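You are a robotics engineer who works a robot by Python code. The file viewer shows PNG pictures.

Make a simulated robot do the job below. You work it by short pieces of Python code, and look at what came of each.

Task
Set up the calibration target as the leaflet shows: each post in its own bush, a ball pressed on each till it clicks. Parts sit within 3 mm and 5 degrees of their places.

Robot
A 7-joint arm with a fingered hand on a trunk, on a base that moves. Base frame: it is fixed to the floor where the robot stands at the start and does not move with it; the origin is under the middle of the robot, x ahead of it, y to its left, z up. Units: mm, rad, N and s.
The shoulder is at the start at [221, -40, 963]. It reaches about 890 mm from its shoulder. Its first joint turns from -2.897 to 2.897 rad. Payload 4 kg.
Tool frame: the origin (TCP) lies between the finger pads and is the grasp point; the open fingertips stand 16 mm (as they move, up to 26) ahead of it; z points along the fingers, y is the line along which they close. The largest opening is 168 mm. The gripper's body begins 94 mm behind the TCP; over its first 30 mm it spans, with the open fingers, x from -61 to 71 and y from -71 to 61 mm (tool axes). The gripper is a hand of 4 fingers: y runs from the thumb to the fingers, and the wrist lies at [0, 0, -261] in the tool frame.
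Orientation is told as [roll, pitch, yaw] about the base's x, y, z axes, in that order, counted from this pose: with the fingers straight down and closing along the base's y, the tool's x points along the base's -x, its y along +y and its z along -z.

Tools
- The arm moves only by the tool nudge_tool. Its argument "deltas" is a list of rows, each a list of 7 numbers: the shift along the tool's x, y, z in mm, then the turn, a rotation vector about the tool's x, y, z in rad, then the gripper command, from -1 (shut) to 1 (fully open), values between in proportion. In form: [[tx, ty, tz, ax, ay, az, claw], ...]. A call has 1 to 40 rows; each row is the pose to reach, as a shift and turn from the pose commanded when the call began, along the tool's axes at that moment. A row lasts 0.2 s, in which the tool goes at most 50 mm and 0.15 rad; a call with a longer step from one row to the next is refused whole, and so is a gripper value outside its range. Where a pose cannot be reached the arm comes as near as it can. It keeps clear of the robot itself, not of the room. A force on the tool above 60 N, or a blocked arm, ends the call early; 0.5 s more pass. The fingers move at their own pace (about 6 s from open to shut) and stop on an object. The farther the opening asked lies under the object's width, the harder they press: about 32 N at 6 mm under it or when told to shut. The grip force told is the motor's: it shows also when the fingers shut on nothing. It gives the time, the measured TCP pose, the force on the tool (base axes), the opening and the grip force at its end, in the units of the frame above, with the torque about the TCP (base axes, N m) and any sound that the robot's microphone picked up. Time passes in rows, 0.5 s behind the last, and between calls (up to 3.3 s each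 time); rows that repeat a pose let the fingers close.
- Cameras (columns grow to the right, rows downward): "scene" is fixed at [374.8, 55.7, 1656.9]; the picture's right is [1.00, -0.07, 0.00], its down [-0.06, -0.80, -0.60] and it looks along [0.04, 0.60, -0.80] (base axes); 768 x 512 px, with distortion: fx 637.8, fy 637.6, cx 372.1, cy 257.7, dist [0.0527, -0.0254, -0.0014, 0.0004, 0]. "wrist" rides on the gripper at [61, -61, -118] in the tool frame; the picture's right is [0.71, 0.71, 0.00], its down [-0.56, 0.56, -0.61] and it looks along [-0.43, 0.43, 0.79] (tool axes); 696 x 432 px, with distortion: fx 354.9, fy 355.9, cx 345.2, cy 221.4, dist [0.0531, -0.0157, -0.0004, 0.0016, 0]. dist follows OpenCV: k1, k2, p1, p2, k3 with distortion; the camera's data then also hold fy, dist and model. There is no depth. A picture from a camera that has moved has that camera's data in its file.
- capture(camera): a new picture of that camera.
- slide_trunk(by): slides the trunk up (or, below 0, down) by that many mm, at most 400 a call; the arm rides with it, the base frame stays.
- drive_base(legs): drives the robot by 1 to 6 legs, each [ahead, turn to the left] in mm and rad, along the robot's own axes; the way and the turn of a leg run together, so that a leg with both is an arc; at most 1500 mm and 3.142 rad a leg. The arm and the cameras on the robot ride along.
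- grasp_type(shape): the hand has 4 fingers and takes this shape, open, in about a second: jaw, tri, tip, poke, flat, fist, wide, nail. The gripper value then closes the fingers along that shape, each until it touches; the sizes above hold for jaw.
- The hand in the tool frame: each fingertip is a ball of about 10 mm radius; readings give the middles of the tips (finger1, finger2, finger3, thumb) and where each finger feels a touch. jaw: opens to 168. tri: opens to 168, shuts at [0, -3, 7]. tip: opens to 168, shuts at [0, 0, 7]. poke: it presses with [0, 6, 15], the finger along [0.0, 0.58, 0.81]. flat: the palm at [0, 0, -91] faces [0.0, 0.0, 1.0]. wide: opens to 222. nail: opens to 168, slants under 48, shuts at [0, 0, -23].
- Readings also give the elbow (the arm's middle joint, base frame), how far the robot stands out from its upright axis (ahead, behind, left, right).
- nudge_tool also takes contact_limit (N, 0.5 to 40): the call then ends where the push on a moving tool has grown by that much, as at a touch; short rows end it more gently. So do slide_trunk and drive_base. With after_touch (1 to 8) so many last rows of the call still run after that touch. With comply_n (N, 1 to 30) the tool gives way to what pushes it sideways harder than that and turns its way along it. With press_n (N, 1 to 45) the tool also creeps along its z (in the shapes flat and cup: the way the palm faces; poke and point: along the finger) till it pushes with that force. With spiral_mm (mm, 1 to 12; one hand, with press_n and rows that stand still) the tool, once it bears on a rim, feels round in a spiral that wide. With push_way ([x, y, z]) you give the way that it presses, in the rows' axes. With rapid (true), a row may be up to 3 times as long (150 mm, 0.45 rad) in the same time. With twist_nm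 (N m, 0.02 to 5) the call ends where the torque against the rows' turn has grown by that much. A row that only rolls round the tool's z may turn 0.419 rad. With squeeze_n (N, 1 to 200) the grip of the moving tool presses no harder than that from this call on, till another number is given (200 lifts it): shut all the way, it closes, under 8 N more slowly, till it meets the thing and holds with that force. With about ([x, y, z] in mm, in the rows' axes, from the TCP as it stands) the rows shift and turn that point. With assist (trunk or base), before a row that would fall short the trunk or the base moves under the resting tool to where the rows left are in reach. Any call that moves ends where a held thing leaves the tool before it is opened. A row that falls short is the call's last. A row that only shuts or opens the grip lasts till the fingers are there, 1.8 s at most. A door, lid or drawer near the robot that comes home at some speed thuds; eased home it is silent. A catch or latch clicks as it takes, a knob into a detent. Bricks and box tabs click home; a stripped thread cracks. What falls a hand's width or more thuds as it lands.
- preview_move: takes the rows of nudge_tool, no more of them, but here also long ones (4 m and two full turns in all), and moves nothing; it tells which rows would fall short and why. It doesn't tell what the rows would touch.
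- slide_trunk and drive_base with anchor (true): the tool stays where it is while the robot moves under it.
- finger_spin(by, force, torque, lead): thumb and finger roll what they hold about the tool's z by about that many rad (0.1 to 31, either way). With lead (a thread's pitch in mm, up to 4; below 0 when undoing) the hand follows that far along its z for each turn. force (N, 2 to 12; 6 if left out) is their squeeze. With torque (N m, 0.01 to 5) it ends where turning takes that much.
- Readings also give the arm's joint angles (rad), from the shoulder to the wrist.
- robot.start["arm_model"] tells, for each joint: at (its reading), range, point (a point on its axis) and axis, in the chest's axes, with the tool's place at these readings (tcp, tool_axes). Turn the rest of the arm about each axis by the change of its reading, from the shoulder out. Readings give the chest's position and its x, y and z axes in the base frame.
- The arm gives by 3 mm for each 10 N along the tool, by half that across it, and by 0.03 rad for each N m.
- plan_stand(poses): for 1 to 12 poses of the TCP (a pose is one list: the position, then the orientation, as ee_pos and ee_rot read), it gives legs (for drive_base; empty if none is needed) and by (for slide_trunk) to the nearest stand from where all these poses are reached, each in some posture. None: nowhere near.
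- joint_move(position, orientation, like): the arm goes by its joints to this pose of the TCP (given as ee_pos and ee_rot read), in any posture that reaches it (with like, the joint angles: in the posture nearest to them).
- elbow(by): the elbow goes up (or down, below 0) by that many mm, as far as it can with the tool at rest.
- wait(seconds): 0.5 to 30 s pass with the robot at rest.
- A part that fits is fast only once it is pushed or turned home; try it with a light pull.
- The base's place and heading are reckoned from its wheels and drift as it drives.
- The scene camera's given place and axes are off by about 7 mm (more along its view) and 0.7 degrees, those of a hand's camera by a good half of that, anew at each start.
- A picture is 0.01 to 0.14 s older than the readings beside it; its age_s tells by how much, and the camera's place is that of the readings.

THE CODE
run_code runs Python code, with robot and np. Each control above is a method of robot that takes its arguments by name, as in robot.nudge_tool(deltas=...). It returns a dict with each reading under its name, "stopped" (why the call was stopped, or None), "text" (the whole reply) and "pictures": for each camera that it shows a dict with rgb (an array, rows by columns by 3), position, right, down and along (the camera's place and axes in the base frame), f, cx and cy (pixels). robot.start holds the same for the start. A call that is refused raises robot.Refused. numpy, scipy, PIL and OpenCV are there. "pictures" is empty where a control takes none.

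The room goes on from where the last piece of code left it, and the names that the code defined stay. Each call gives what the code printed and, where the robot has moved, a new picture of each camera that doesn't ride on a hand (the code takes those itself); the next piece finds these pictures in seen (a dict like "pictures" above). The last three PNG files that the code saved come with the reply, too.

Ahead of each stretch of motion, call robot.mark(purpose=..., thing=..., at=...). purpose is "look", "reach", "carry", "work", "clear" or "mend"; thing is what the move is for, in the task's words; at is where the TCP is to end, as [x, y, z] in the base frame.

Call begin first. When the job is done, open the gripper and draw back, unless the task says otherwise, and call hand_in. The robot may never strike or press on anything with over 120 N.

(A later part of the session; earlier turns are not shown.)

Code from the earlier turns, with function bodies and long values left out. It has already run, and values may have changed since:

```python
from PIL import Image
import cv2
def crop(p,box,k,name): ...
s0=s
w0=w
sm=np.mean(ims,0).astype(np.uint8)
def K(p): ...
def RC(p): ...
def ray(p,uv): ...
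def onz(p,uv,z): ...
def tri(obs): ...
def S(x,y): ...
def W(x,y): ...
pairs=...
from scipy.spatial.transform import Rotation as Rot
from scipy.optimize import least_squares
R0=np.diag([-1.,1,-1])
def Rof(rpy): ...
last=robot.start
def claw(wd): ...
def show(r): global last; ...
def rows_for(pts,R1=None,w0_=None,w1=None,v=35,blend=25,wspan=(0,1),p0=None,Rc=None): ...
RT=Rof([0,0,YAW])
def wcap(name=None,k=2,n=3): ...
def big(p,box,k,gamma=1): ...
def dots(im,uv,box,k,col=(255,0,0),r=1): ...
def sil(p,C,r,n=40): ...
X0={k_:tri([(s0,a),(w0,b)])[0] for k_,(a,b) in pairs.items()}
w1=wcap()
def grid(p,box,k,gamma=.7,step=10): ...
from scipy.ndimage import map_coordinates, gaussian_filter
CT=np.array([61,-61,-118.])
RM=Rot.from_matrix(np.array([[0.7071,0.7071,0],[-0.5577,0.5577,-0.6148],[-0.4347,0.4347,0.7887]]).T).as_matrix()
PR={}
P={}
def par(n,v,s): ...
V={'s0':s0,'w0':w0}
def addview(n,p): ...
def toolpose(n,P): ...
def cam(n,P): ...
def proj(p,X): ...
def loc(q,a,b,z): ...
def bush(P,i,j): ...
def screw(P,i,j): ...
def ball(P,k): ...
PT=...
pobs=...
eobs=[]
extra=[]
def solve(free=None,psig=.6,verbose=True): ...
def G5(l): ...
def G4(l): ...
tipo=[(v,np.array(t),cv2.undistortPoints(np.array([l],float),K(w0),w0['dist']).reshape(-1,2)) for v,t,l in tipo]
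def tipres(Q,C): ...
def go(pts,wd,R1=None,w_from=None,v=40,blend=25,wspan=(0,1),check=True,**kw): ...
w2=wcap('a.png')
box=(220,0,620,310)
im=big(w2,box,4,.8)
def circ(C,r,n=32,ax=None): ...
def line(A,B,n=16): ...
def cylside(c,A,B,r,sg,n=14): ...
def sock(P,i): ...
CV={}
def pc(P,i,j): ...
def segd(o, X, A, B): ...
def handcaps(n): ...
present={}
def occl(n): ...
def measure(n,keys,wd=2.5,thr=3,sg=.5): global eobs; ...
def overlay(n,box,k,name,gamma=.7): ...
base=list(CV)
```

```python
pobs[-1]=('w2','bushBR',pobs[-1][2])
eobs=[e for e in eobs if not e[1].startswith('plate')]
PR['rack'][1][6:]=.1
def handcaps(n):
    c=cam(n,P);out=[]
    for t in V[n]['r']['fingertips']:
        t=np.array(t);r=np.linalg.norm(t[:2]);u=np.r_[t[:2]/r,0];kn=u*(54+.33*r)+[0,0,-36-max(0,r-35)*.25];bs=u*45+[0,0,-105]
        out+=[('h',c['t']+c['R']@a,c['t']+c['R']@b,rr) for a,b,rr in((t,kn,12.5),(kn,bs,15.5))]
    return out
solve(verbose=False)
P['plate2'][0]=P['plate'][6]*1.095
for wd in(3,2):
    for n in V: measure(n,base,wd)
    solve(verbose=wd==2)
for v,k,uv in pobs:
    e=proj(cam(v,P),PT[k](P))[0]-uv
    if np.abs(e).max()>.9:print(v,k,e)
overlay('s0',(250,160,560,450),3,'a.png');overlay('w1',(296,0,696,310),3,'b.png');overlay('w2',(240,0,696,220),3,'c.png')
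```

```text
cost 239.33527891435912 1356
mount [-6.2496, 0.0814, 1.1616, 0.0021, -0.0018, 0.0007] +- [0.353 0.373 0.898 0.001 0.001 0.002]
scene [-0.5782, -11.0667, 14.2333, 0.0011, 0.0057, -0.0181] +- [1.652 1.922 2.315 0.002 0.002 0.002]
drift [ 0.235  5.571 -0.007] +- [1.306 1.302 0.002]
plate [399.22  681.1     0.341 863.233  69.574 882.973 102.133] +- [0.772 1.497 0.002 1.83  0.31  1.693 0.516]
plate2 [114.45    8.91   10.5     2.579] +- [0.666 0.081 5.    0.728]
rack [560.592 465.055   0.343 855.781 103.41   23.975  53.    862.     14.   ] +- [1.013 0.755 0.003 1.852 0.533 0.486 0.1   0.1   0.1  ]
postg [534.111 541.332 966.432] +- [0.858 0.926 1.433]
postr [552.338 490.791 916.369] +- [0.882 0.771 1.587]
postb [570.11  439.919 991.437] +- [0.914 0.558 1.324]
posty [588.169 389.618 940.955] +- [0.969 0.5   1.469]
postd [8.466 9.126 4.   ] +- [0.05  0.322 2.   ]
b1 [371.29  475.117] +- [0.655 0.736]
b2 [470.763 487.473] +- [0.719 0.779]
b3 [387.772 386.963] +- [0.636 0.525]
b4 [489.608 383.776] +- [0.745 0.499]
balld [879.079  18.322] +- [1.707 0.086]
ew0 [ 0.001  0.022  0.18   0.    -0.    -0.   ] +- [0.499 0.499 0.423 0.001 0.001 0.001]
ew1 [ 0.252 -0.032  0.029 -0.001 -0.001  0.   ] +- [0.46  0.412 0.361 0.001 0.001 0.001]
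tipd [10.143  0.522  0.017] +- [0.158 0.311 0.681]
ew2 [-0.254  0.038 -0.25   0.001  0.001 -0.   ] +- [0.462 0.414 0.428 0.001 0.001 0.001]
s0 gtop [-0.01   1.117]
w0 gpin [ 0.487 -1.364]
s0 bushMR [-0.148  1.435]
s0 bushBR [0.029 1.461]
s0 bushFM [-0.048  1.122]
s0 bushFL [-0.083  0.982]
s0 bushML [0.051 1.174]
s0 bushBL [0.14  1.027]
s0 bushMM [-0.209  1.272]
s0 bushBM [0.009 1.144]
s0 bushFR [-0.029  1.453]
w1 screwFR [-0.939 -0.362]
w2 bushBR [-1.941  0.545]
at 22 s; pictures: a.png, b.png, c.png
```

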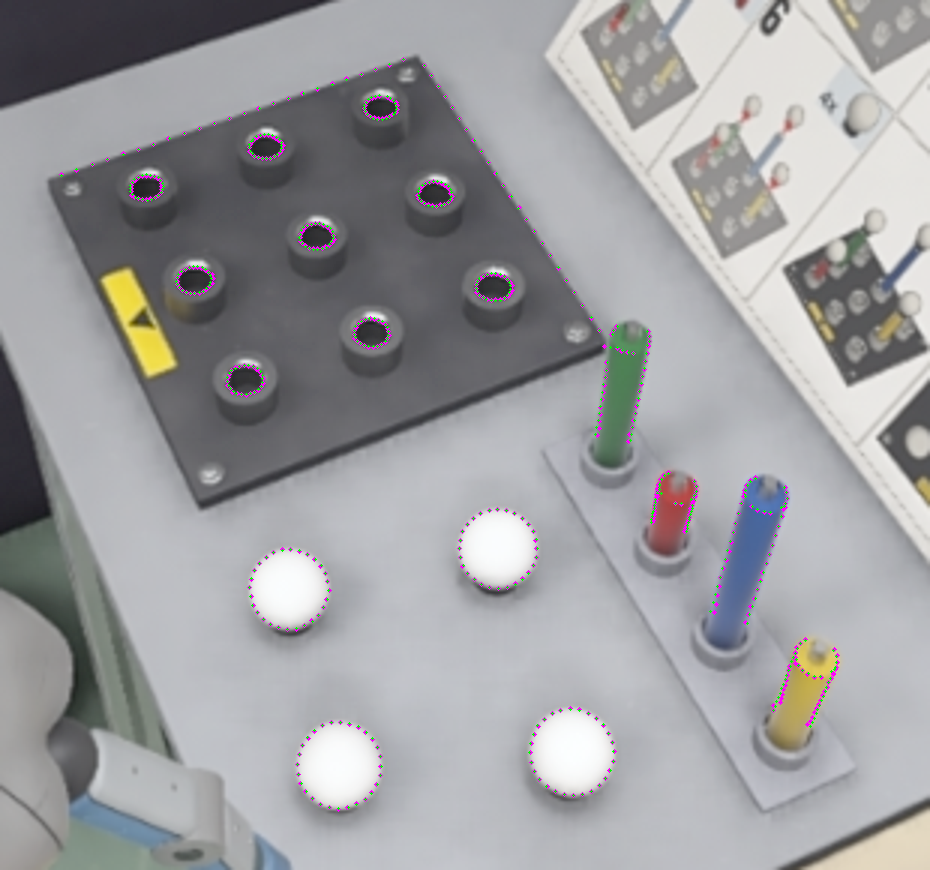

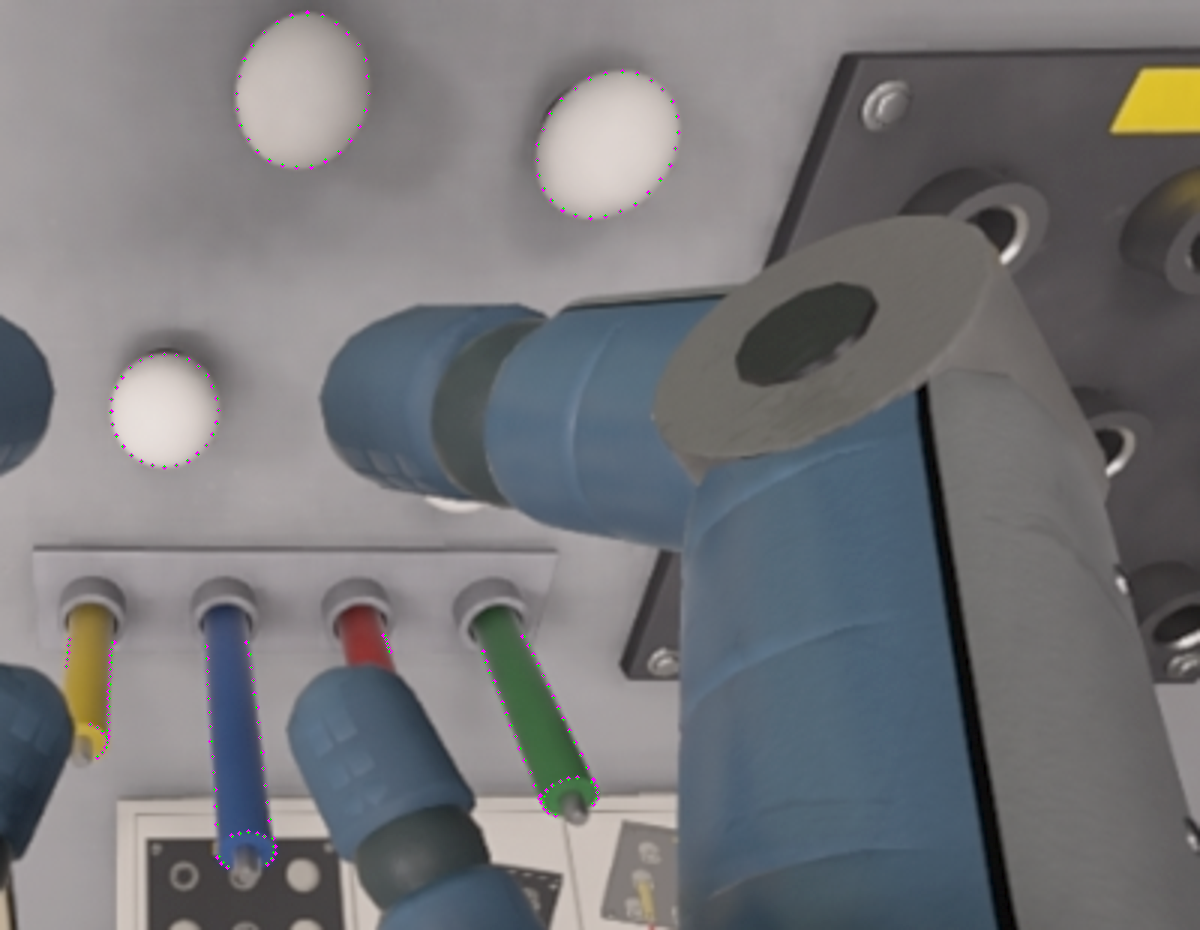

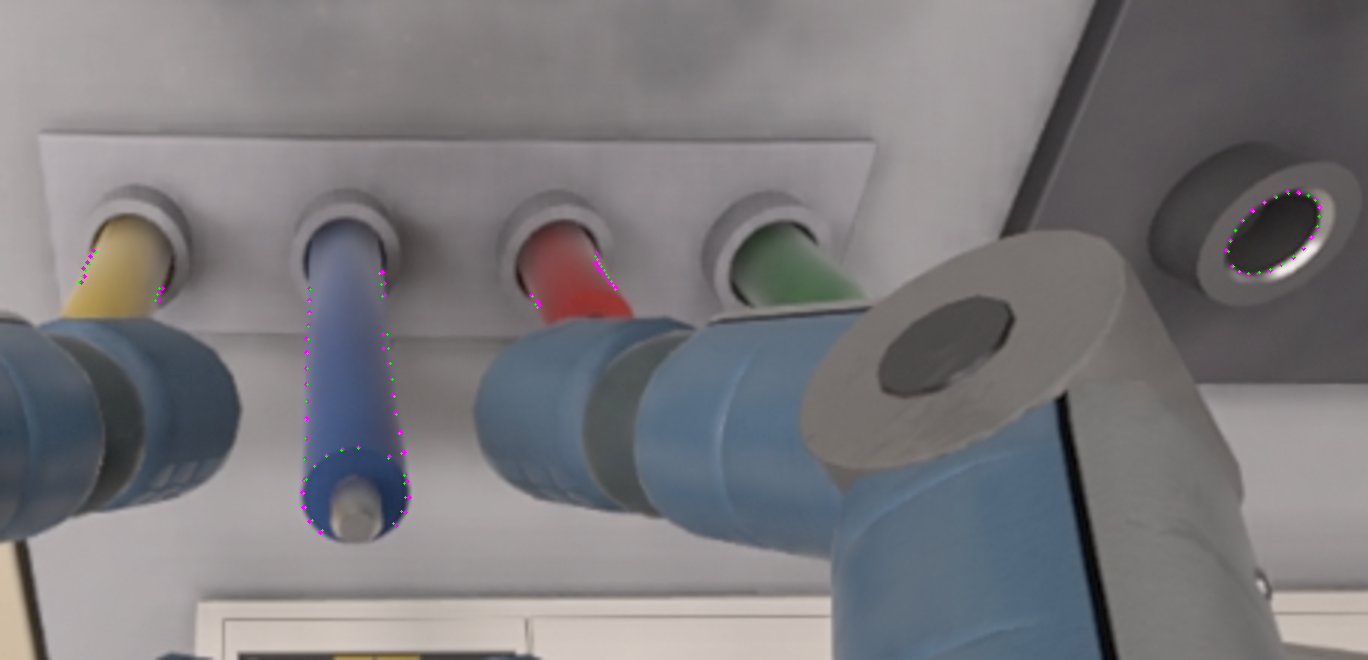

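```python
def cur():
    n=list(V)[-1]
    if n[0]=='w' and V[n]['r']['clock']==last['clock']: return toolpose(n,P)
    return np.array(last['ee_pos']),Rof(last['ee_rot'])
def go(pts,wd,R1=None,w_from=None,v=40,blend=25,wspan=(0,1),check=True,tail=0,**kw):
    p0,Rc=cur()
    rows=rows_for(pts,RT if R1 is None else (None if R1 is False else R1),w_from,wd,v,blend,wspan,p0,Rc);rows+=[rows[-1]]*tail
    if check:
        t=robot.preview_move(deltas=rows)['text']
        if not t.startswith('every row is in reach'): print(t);raise Exception('reach')
    r=robot.nudge_tool(deltas=rows,**kw);show(r);return r
eobs=[e for e in eobs if not e[1].startswith('bush')];P['plate2'][1]=15.7
solve(verbose=['postb','plate'])
pb=P['postb']
go([[pb[0],pb[1],1005],[pb[0],pb[1],963]],36,w_from=50,v=25,blend=10,wspan=(.3,1))
nv=2
def snap(name='a.png',keys=None,pres=None,wd=(3,2)):
    global nv
    nv+=1;n='w%d'%nv;addview(n,wcap(name))
    if pres is not None: present[n]=list(pres)
    if keys:
        for w_ in wd: measure(n,keys,w_);solve(['e'+n],verbose=False)
    print(n,P['e'+n],toolpose(n,P)[0],Rot.from_matrix(toolpose(n,P)[1]@R0).as_euler('xyz'));return n
n=snap(keys=[k for k in base if k.startswith('post')])
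solve(verbose=['postb','mount','e'+n]);print(cur()[0])
overlay(n,(220,0,520,340),4,'b.png')
```

```text
cost 206.20305675784974 1042
plate [399.198 682.168   0.341 862.194  69.37  883.55  102.345] +- [0.809 1.689 0.003 1.934 0.363 1.862 0.555]
postb [570.19  440.012 991.187] +- [0.933 0.569 1.352]
{'stopped': None, 'clock': 23.4, 'ee_pos': [568.2, 439.7, 963.1], 'ee_rot': [0.0, -0.004, -0.425], 'force': [-0.2, -0.5, -0.3], 'wrist_torque': [0.02, -0.01, 0.0], 'width': 36.2, 'finger_force': 0.0, 'fingertips': [[26.4, -0.4, 6.9], [0.1, 27.8, 5.8], [-26.8, -0.2, 5.9], [0.6, -28.1, 7.1]], "joints allow a turn about the tool's z of": [4.014, -2.269]}
w3 [ 0.754 -0.331 -0.96  -0.001 -0.    -0.   ] [568.796 438.839 962.727] [-0.001 -0.004 -0.426]
cost 227.8835987421206 1078
mount [-6.2833, 0.0953, 1.0682, 0.0026, -0.0016, 0.0003] +- [0.347 0.367 0.896 0.001 0.001 0.001]
postb [568.768 439.582 993.091] +- [0.804 0.463 1.2  ]
ew3 [ 0.498 -0.292 -0.522 -0.001 -0.     0.   ] +- [0.382 0.331 0.417 0.001 0.001 0.001]
[568.54  438.879 963.165]
at 23 s; pictures: scene, a.png, b.png
```

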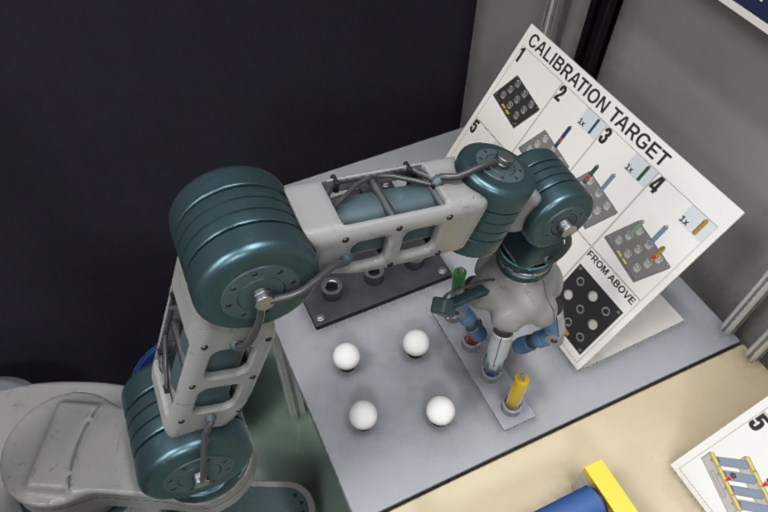

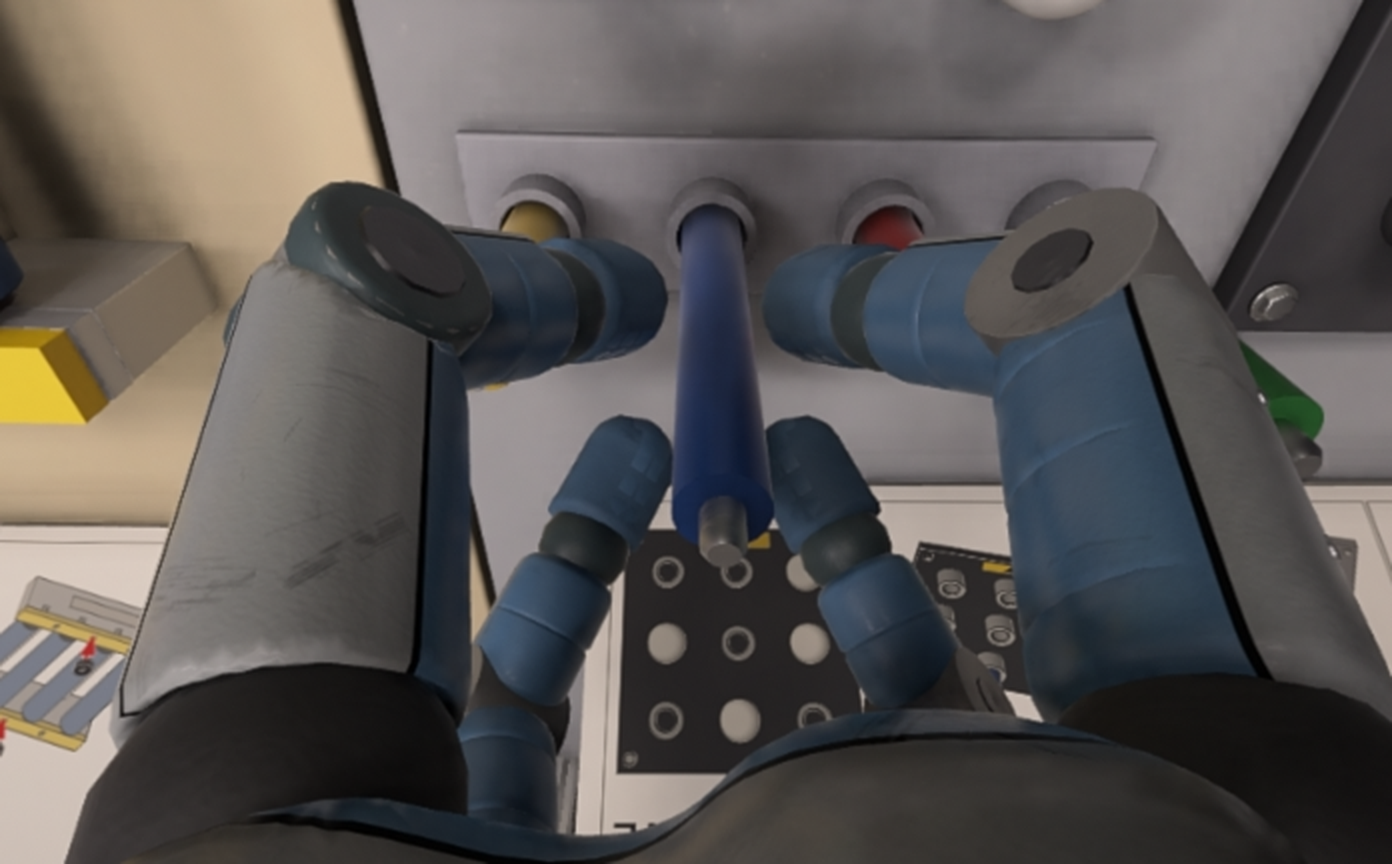

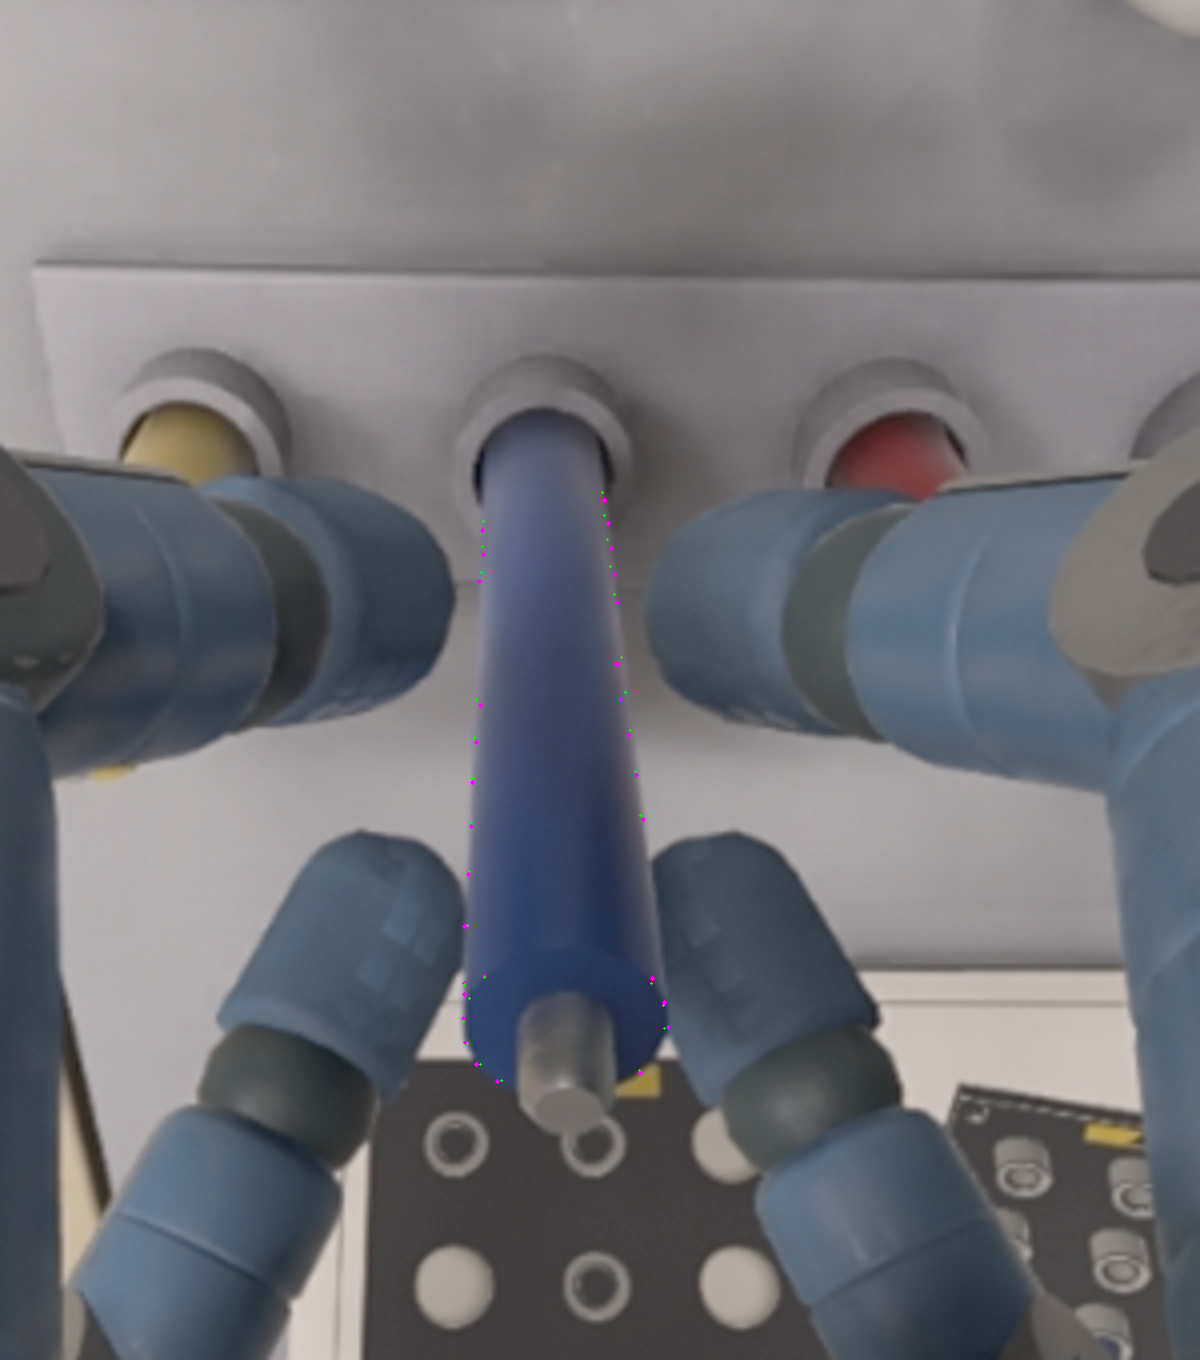

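```python
def add2(n,d): 
    for k,a in d.items(): pobs.append((n,k,(a[0]/2-.5,a[1]/2-.5)))
add2('w3',dict(rackA=(1156,141),rackB=(456,134),screwBR=(1277,302)));pobs.append(('w3','bpin',(220+569/4-.5,1111/4-.5)))
solve(verbose=['postb','postd','plate','rack']);print(cur()[0])
def hold(wd,n=1,**kw):
    r=robot.nudge_tool(deltas=[[0,0,0,0,0,0,claw(wd)]]*n,**kw);show(r);return r
r=hold(0,2);print(r['text'])
n=snap()
```

```text
cost 234.23761840922967 1086
plate [399.191 681.339   0.341 863.024  69.219 884.513 102.004] +- [0.728 1.329 0.002 1.6   0.321 1.541 0.404]
rack [560.523 465.271   0.344 855.84  103.263  23.778  53.    862.     14.   ] +- [0.852 0.595 0.002 1.522 0.465 0.479 0.1   0.1   0.1  ]
postb [569.62  439.969 992.123] +- [0.752 0.446 1.146]
postd [8.507 9.354 4.   ] +- [0.045 0.25  2.   ]
[568.125 438.728 963.348]
{'stopped': None, 'clock': 25.1, 'ee_pos': [568.4, 439.9, 962.8], 'ee_rot': [0.0, -0.004, -0.425], 'force': [-0.2, 0.4, 0.1], 'mean force': [-0.2, 0.31, 0.08], 'wrist_torque': [0.0, -0.05, 0.01], 'width': 14.0, 'finger_force': 32.3, 'fingertips': [[14.4, -0.1, 7.0], [-0.4, 15.4, 6.1], [-16.0, 0.1, 6.9], [-0.4, -14.3, 5.3]], 'touch': [[7.9, 0.6, 6.4], [-1.6, 9.4, 6.0], [-10.2, 0.3, 6.3], [-0.9, -7.7, 5.1]], "joints allow a turn about the tool's z of": [4.014, -2.269]}
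clock: 25.1
ee_pos: [568.4, 439.9, 962.8]
ee_rot: [0.0, -0.004, -0.425]
force: [-0.2, 0.4, 0.1]
mean force: [-0.2, 0.31, 0.08]
wrist_torque: [0.0, -0.05, 0.01]
width: 14.0
finger_force: 32.3
shape: jaw
fingertips: [[14.4, -0.1, 7.0], [-0.4, 15.4, 6.1], [-16.0, 0.1, 6.9], [-0.4, -14.3, 5.3]]
touch: [[7.9, 0.6, 6.4], [-1.6, 9.4, 6.0], [-10.2, 0.3, 6.3], [-0.9, -7.7, 5.1]]
joint angles: [1.625, -0.482, 0.258, 1.66, 0.005, 1.22, -0.834]
elbow: [300.2, 349.8, 1287.0]
joints allow a turn about the tool's z of: [4.014, -2.269]
trunk travel left (down, up): [-527.0, 63.0]
robot x, y, heading: [29.4, 290.1, 1.452]
stands out: [277.0, 258.0, 267.0, 582.0]
chest position: [32.0, 288.3, 1043.2]
chest axes: [[0.1143, 0.9934, 0.0], [-0.9934, 0.1143, 0.0002], [0.0002, 0.0, 1.0]]
w4 [0. 0. 0. 0. 0. 0.] [568.209 439.352 963.407] [ 0.    -0.003 -0.426]
at 25 s; pictures: scene, a.png
```

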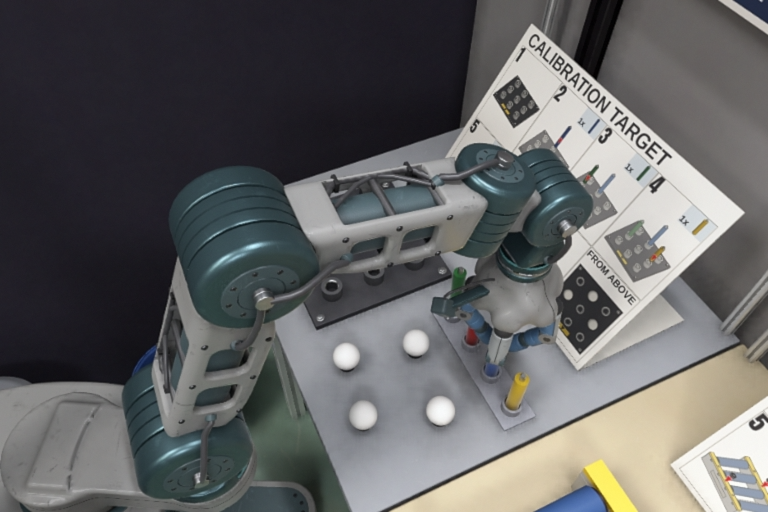

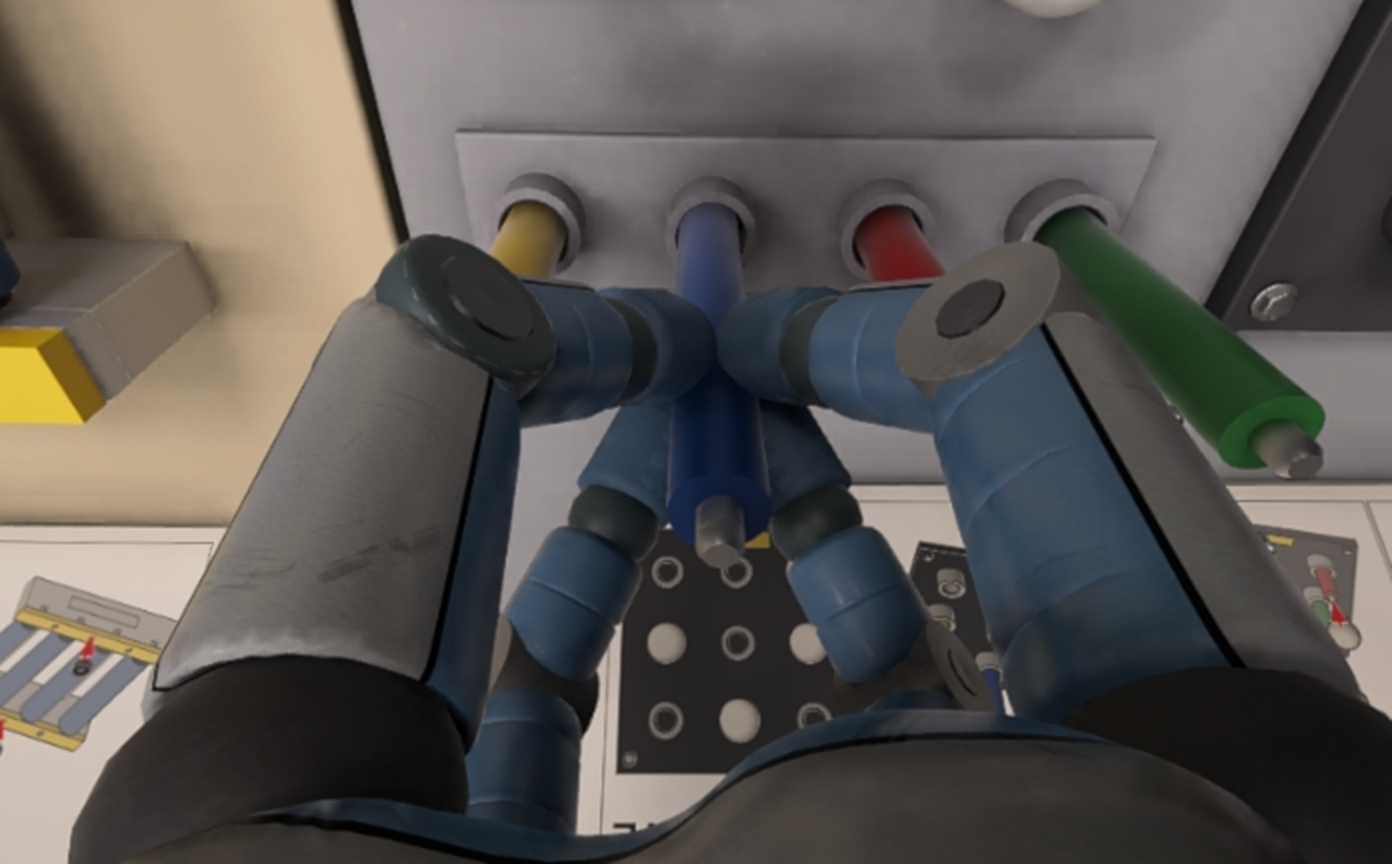

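```python
pres=['b1','b2','b3','b4','postg','postr','posty'];present['w4']=list(pres)
add2('w4',dict(rackA=(1156,140),rackB=(456,132),screwBR=(1277,301),gpin=(1305,463)))
def keys_(): return [k for k in base if k.split('_')[0] in pres or k.startswith('plate')]
measure('w4',keys_(),2.5);solve(verbose=['postg','plate','postd'])
B=bush(P,1,0);print(B)
robot.mark(purpose='carry',thing='blue post',at=[B[0],B[1],970])
p0,_=cur()
go([[p0[0],p0[1],1025],[520,440,1032],[470,570,1032],[B[0],B[1],1030],[B[0],B[1],1004]],0,blend=30)
n=snap(keys=keys_(),pres=pres)
c=cam(n,P);box=(230,0,530,300);im=big(c,box,4,.6).copy()
for k in base:
    if k.startswith('bush'): dots(im,proj(c,CV[k](P,c)),box,4,(0,255,0),2)
Image.fromarray(im).save('b.png')
```

```text
cost 235.47442404716395 1103
plate [399.02  681.669   0.341 862.722  69.288 884.221 102.07 ] +- [0.689 1.242 0.002 1.494 0.309 1.46  0.366]
postg [533.923 541.676 966.363] +- [0.627 0.679 1.129]
postd [8.516 9.281 4.   ] +- [0.042 0.241 2.   ]
[464.315 704.852 884.221]
{'stopped': None, 'clock': 28.6, 'ee_pos': [463.8, 703.8, 1005.5], 'ee_rot': [-0.001, 0.002, -0.427], 'force': [0.4, -0.6, -0.1], 'wrist_torque': [0.01, 0.01, 0.02], 'width': 14.1, 'finger_force': 31.8, 'fingertips': [[14.4, -0.1, 7.0], [-0.4, 15.4, 6.1], [-15.7, -0.2, 5.9], [-0.4, -14.3, 5.3]], 'touch': [[8.0, 1.4, 5.9], [-1.0, 9.8, 6.5], [-9.9, 0.7, 6.3], [-0.8, -7.8, 5.2]], "joints allow a turn about the tool's z of": [3.491, -4.014]}
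w5 [ 0.807 -0.914 -0.187 -0.001 -0.001  0.001] [ 465.294  702.73  1005.282] [-0.001  0.001 -0.427]
at 29 s; pictures: scene, a.png, b.png
```

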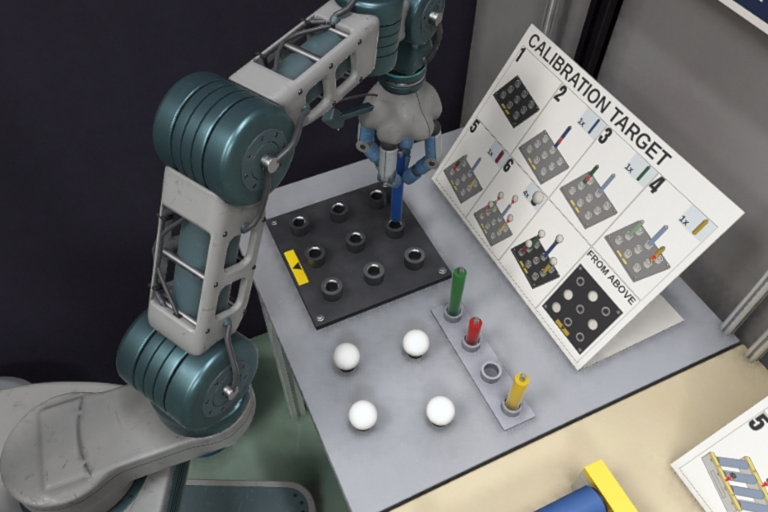

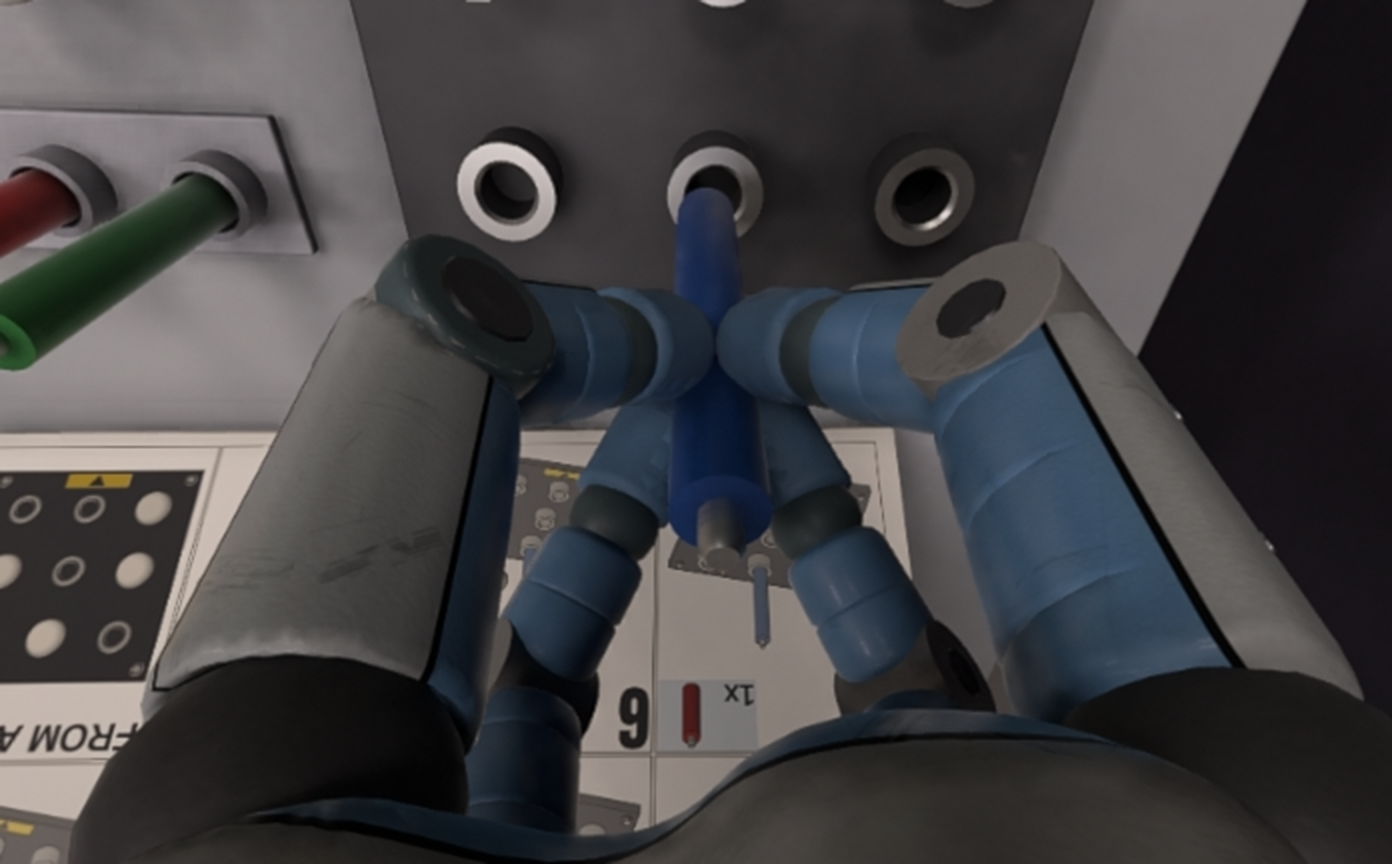

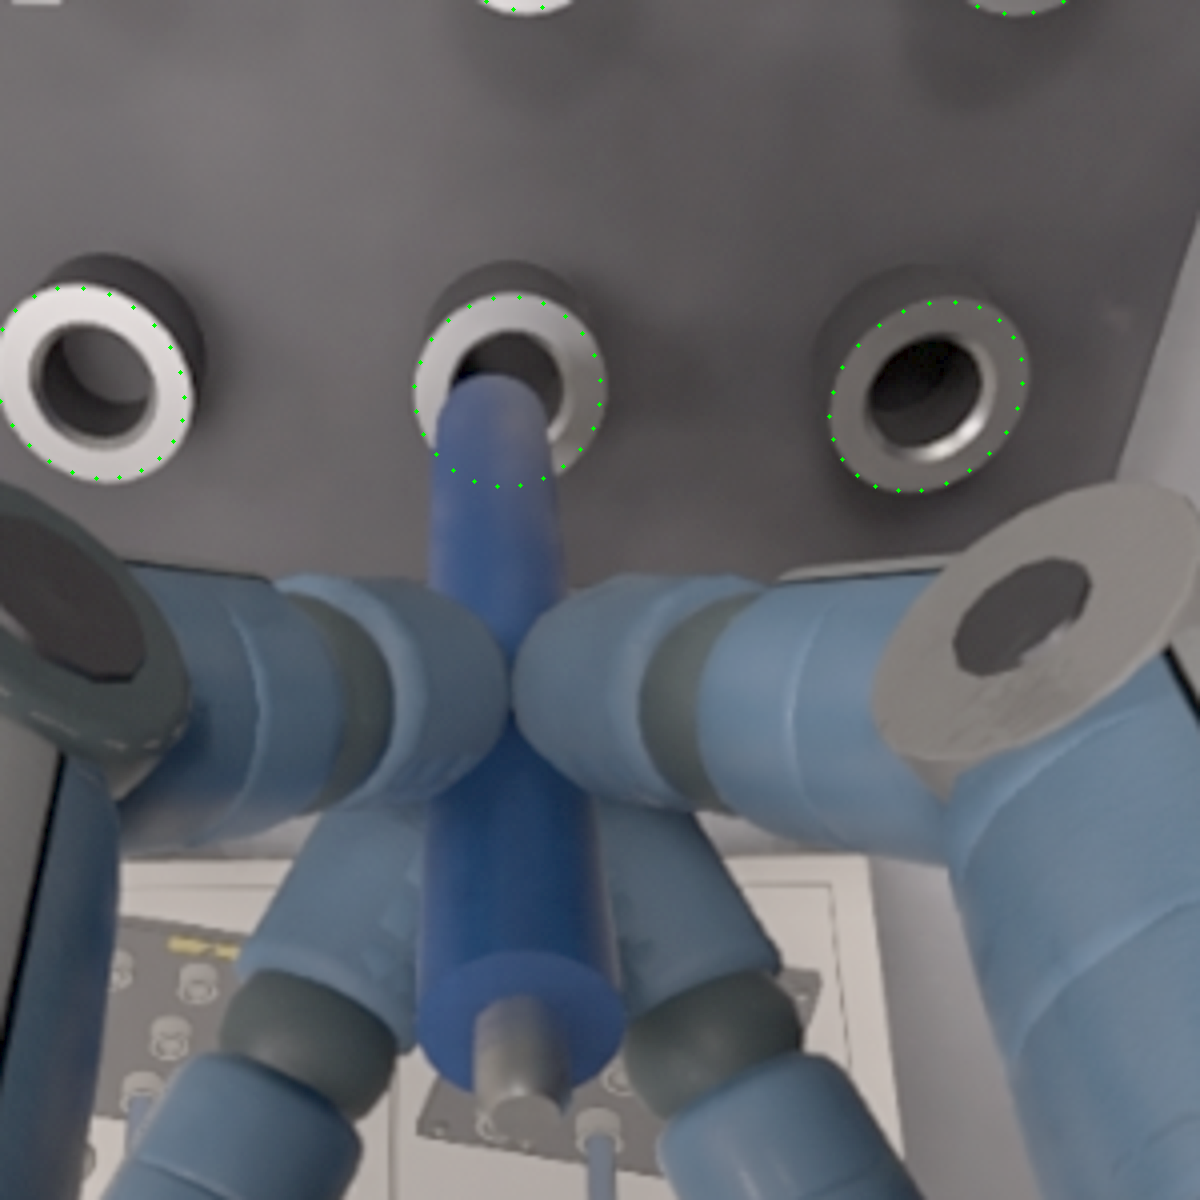

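```python
def scap(n):
    ps=[robot.capture(camera='scene')['pictures']['scene'] for i in range(3)];p=ps[-1];p['rgb']=np.mean([q['rgb'] for q in ps],0).round().astype(np.uint8)
    sn='s'+n[1:];wv=V.pop(n);V[sn]=p;V[n]=wv;present[sn]=present.get(n,[]);p['occ']=handcaps(n);return sn
def heldpost(n,k,ztop,L):
    h='h'+k+n;par(h,[0,0,ztop,0,0],[.6,.6,1,.03,.03]) # xy at z=6, ztop, slopes
    def ax(P,z):
        q=P[h];t,Rm=toolpose(n,P);return t+Rm@np.array([q[0]+q[3]*(z-6),q[1]+q[4]*(z-6),z])
    for sg in(-1,1): CV[h+'_%d'%sg]=lambda P,c,sg=sg:cylside(c,ax(P,P[h][2]),ax(P,P[h][2]+L-2),P['postd'][0],sg,30)
    CV[h+'_top']=lambda P,c:circ(ax(P,P[h][2]),P['postd'][0],24,ax(P,0)-ax(P,1))
    V[n]['occ']=[(h,ax(P,ztop+8),ax(P,ztop+L-4),11.5),('pin',ax(P,ztop-3),ax(P,ztop-8),5.2)]
    return h,ax,[h+'_-1',h+'_1',h+'_top']
bk=[k for k in base if k.startswith('bush')]
P['plate2'][1]=16.2
h,ax,hk=heldpost(n,'b',-29,135.5);sn=scap(n)
for wd in(4,2):
    measure(n,hk,wd);measure(n,bk+keys_(),1.5);measure('w2',['bushBR'],1.5);measure(sn,hk[:2],min(wd,2.5));solve(verbose=wd==2 and [h,'plate','plate2','mount','e'+n,'rack','postd'])
print('top',ax(P,P[h][2]),'bottom',ax(P,P[h][2]+135.5),'bush',bush(P,1,0))
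overlay(n,(230,0,530,300),4,'a.png');overlay(sn,(350,140,450,250),9,'b.png')
```

```text
cost 290.45446741815925 1304
mount [-6.3526, -0.0431, 1.3194, 0.0026, -0.0013, -0.0009] +- [0.297 0.308 0.683 0.001 0.001 0.001]
plate [398.316 682.795   0.344 861.539  69.596 882.828 102.381] +- [0.507 0.527 0.002 1.051 0.169 0.841 0.233]
plate2 [114.504  15.973  10.5     2.341] +- [0.442 0.079 5.    0.679]
rack [560.72  465.829   0.346 854.42  103.684  23.994  53.    862.     14.   ] +- [0.662 0.443 0.002 1.079 0.356 0.466 0.1   0.1   0.1  ]
postd [8.61  9.329 4.   ] +- [0.028 0.233 2.   ]
ew5 [ 0.56  -0.164 -0.214  0.     0.    -0.   ] +- [0.375 0.439 0.351 0.001 0.001 0.001]
hbw5 [ -0.43    0.237 -29.739   0.002  -0.014] +- [0.265 0.298 0.659 0.003 0.003]
top [ 465.882  703.949 1034.992] bottom [464.519 702.311 899.495] bush [463.845 706.237 882.828]
at 29 s; pictures: a.png, b.png
```

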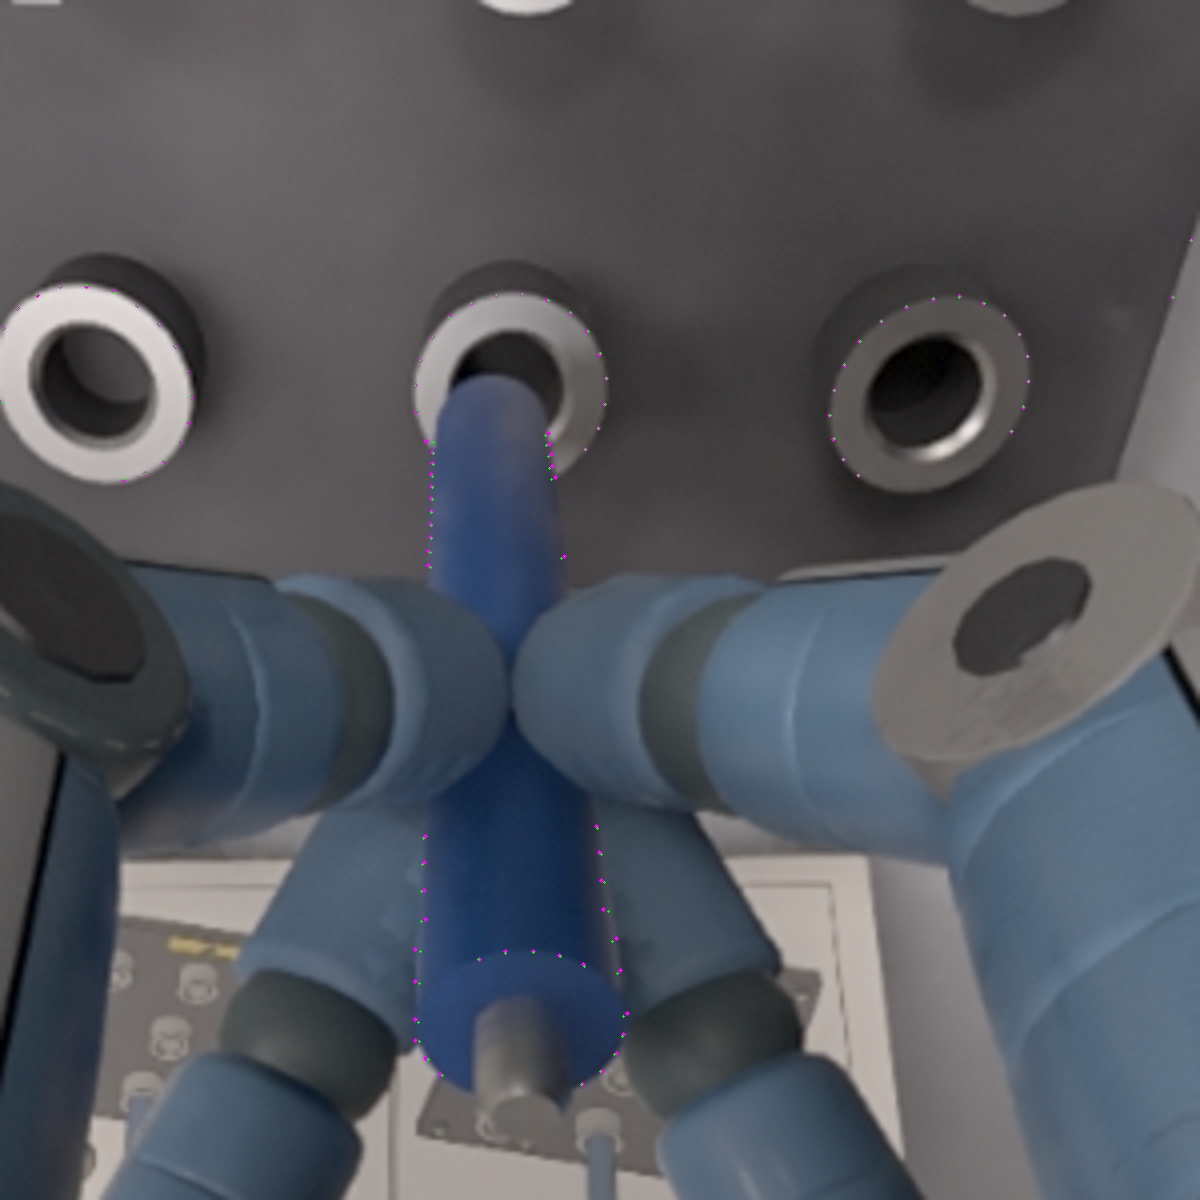

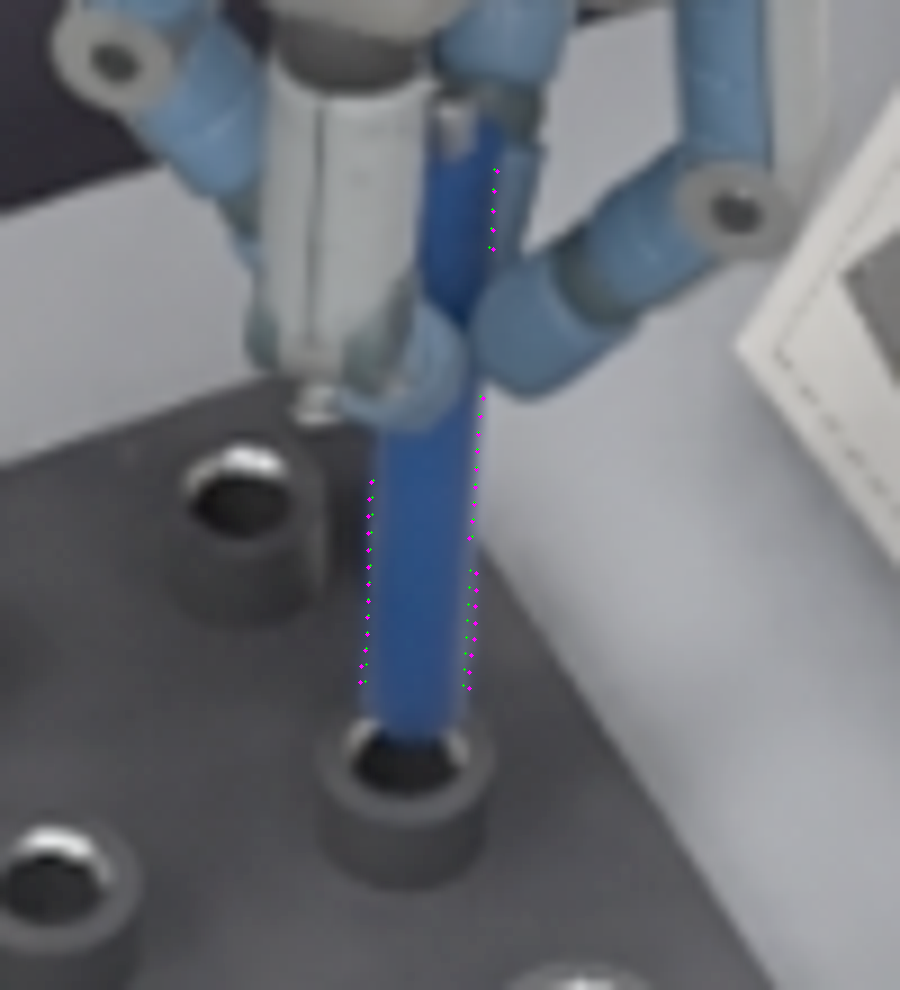

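```python
def aim(top,bot,target):
    # tool pose that makes the axis top-bot vertical with bot at target
    t,Rm=cur();u=(top-bot)/np.linalg.norm(top-bot);D=Rot.from_rotvec(np.cross(u,[0,0,1.])).as_matrix()
    return target+D@(t-bot),D@Rm
B=bush(P,1,0)
tt,Rt=aim(ax(P,P[h][2]),ax(P,P[h][2]+135.5),B);print(tt)
Z=np.array([0,0,1.])
r=go([tt+7*Z,tt-24*Z],0,R1=Rt,v=6,blend=4,contact_limit=8);print(r['text'])
n=snap(keys=keys_()+['bushBR','bushBL'],pres=pres)
```

```text
[463.31  706.127 988.595]
{'stopped': "stopped in row 11: the force on the tool changed by as much as was asked; the commanded pose now lies on the row's line, as far along as the tool got", 'clock': 31.8, 'ee_pos': [463.0, 707.5, 968.5], 'ee_rot': [0.015, -0.003, -0.429], 'force': [0.0, -0.4, 0.7], 'wrist_torque': [-0.08, 0.0, -0.03], 'width': 14.0, 'finger_force': 32.1, 'fingertips': [[14.4, -0.1, 7.0], [-0.4, 15.4, 6.1], [-15.7, -0.2, 5.9], [-0.4, -14.3, 5.3]], 'touch': [[8.0, 0.3, 6.0], [-0.6, 9.9, 5.6], [-9.6, 1.0, 5.9], [-1.0, -8.6, 4.8]], "joints allow a turn about the tool's z of": [3.491, -2.793], 'stopped in row 11': "the force on the tool changed by as much as was asked; the commanded pose now lies on the row's line, as far along as the tool got"}
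clock: 31.8
ee_pos: [463.0, 707.5, 968.5]
ee_rot: [0.015, -0.003, -0.429]
force: [0.0, -0.4, 0.7]
wrist_torque: [-0.08, 0.0, -0.03]
width: 14.0
finger_force: 32.1
shape: jaw
fingertips: [[14.4, -0.1, 7.0], [-0.4, 15.4, 6.1], [-15.7, -0.2, 5.9], [-0.4, -14.3, 5.3]]
touch: [[8.0, 0.3, 6.0], [-0.6, 9.9, 5.6], [-9.6, 1.0, 5.9], [-1.0, -8.6, 4.8]]
joint angles: [1.199, -0.616, 0.349, 1.518, -0.01, 1.258, -0.26]
elbow: [277.6, 485.5, 1278.9]
joints allow a turn about the tool's z of: [3.491, -2.793]
trunk travel left (down, up): [-528.0, 62.0]
robot x, y, heading: [29.4, 290.1, 1.452]
stands out: [531.0, 258.0, 267.0, 447.0]
chest position: [31.8, 288.3, 1043.6]
chest axes: [[0.1143, 0.9934, 0.0001], [-0.9934, 0.1143, 0.0], [0.0, -0.0001, 1.0]]
stopped in row 11: the force on the tool changed by as much as was asked; the commanded pose now lies on the row's line, as far along as the tool got
w6 [ 0.253 -0.384 -0.069 -0.    -0.     0.   ] [462.935 706.633 968.949] [ 0.015 -0.002 -0.429]
at 32 s; pictures: scene, a.png
```

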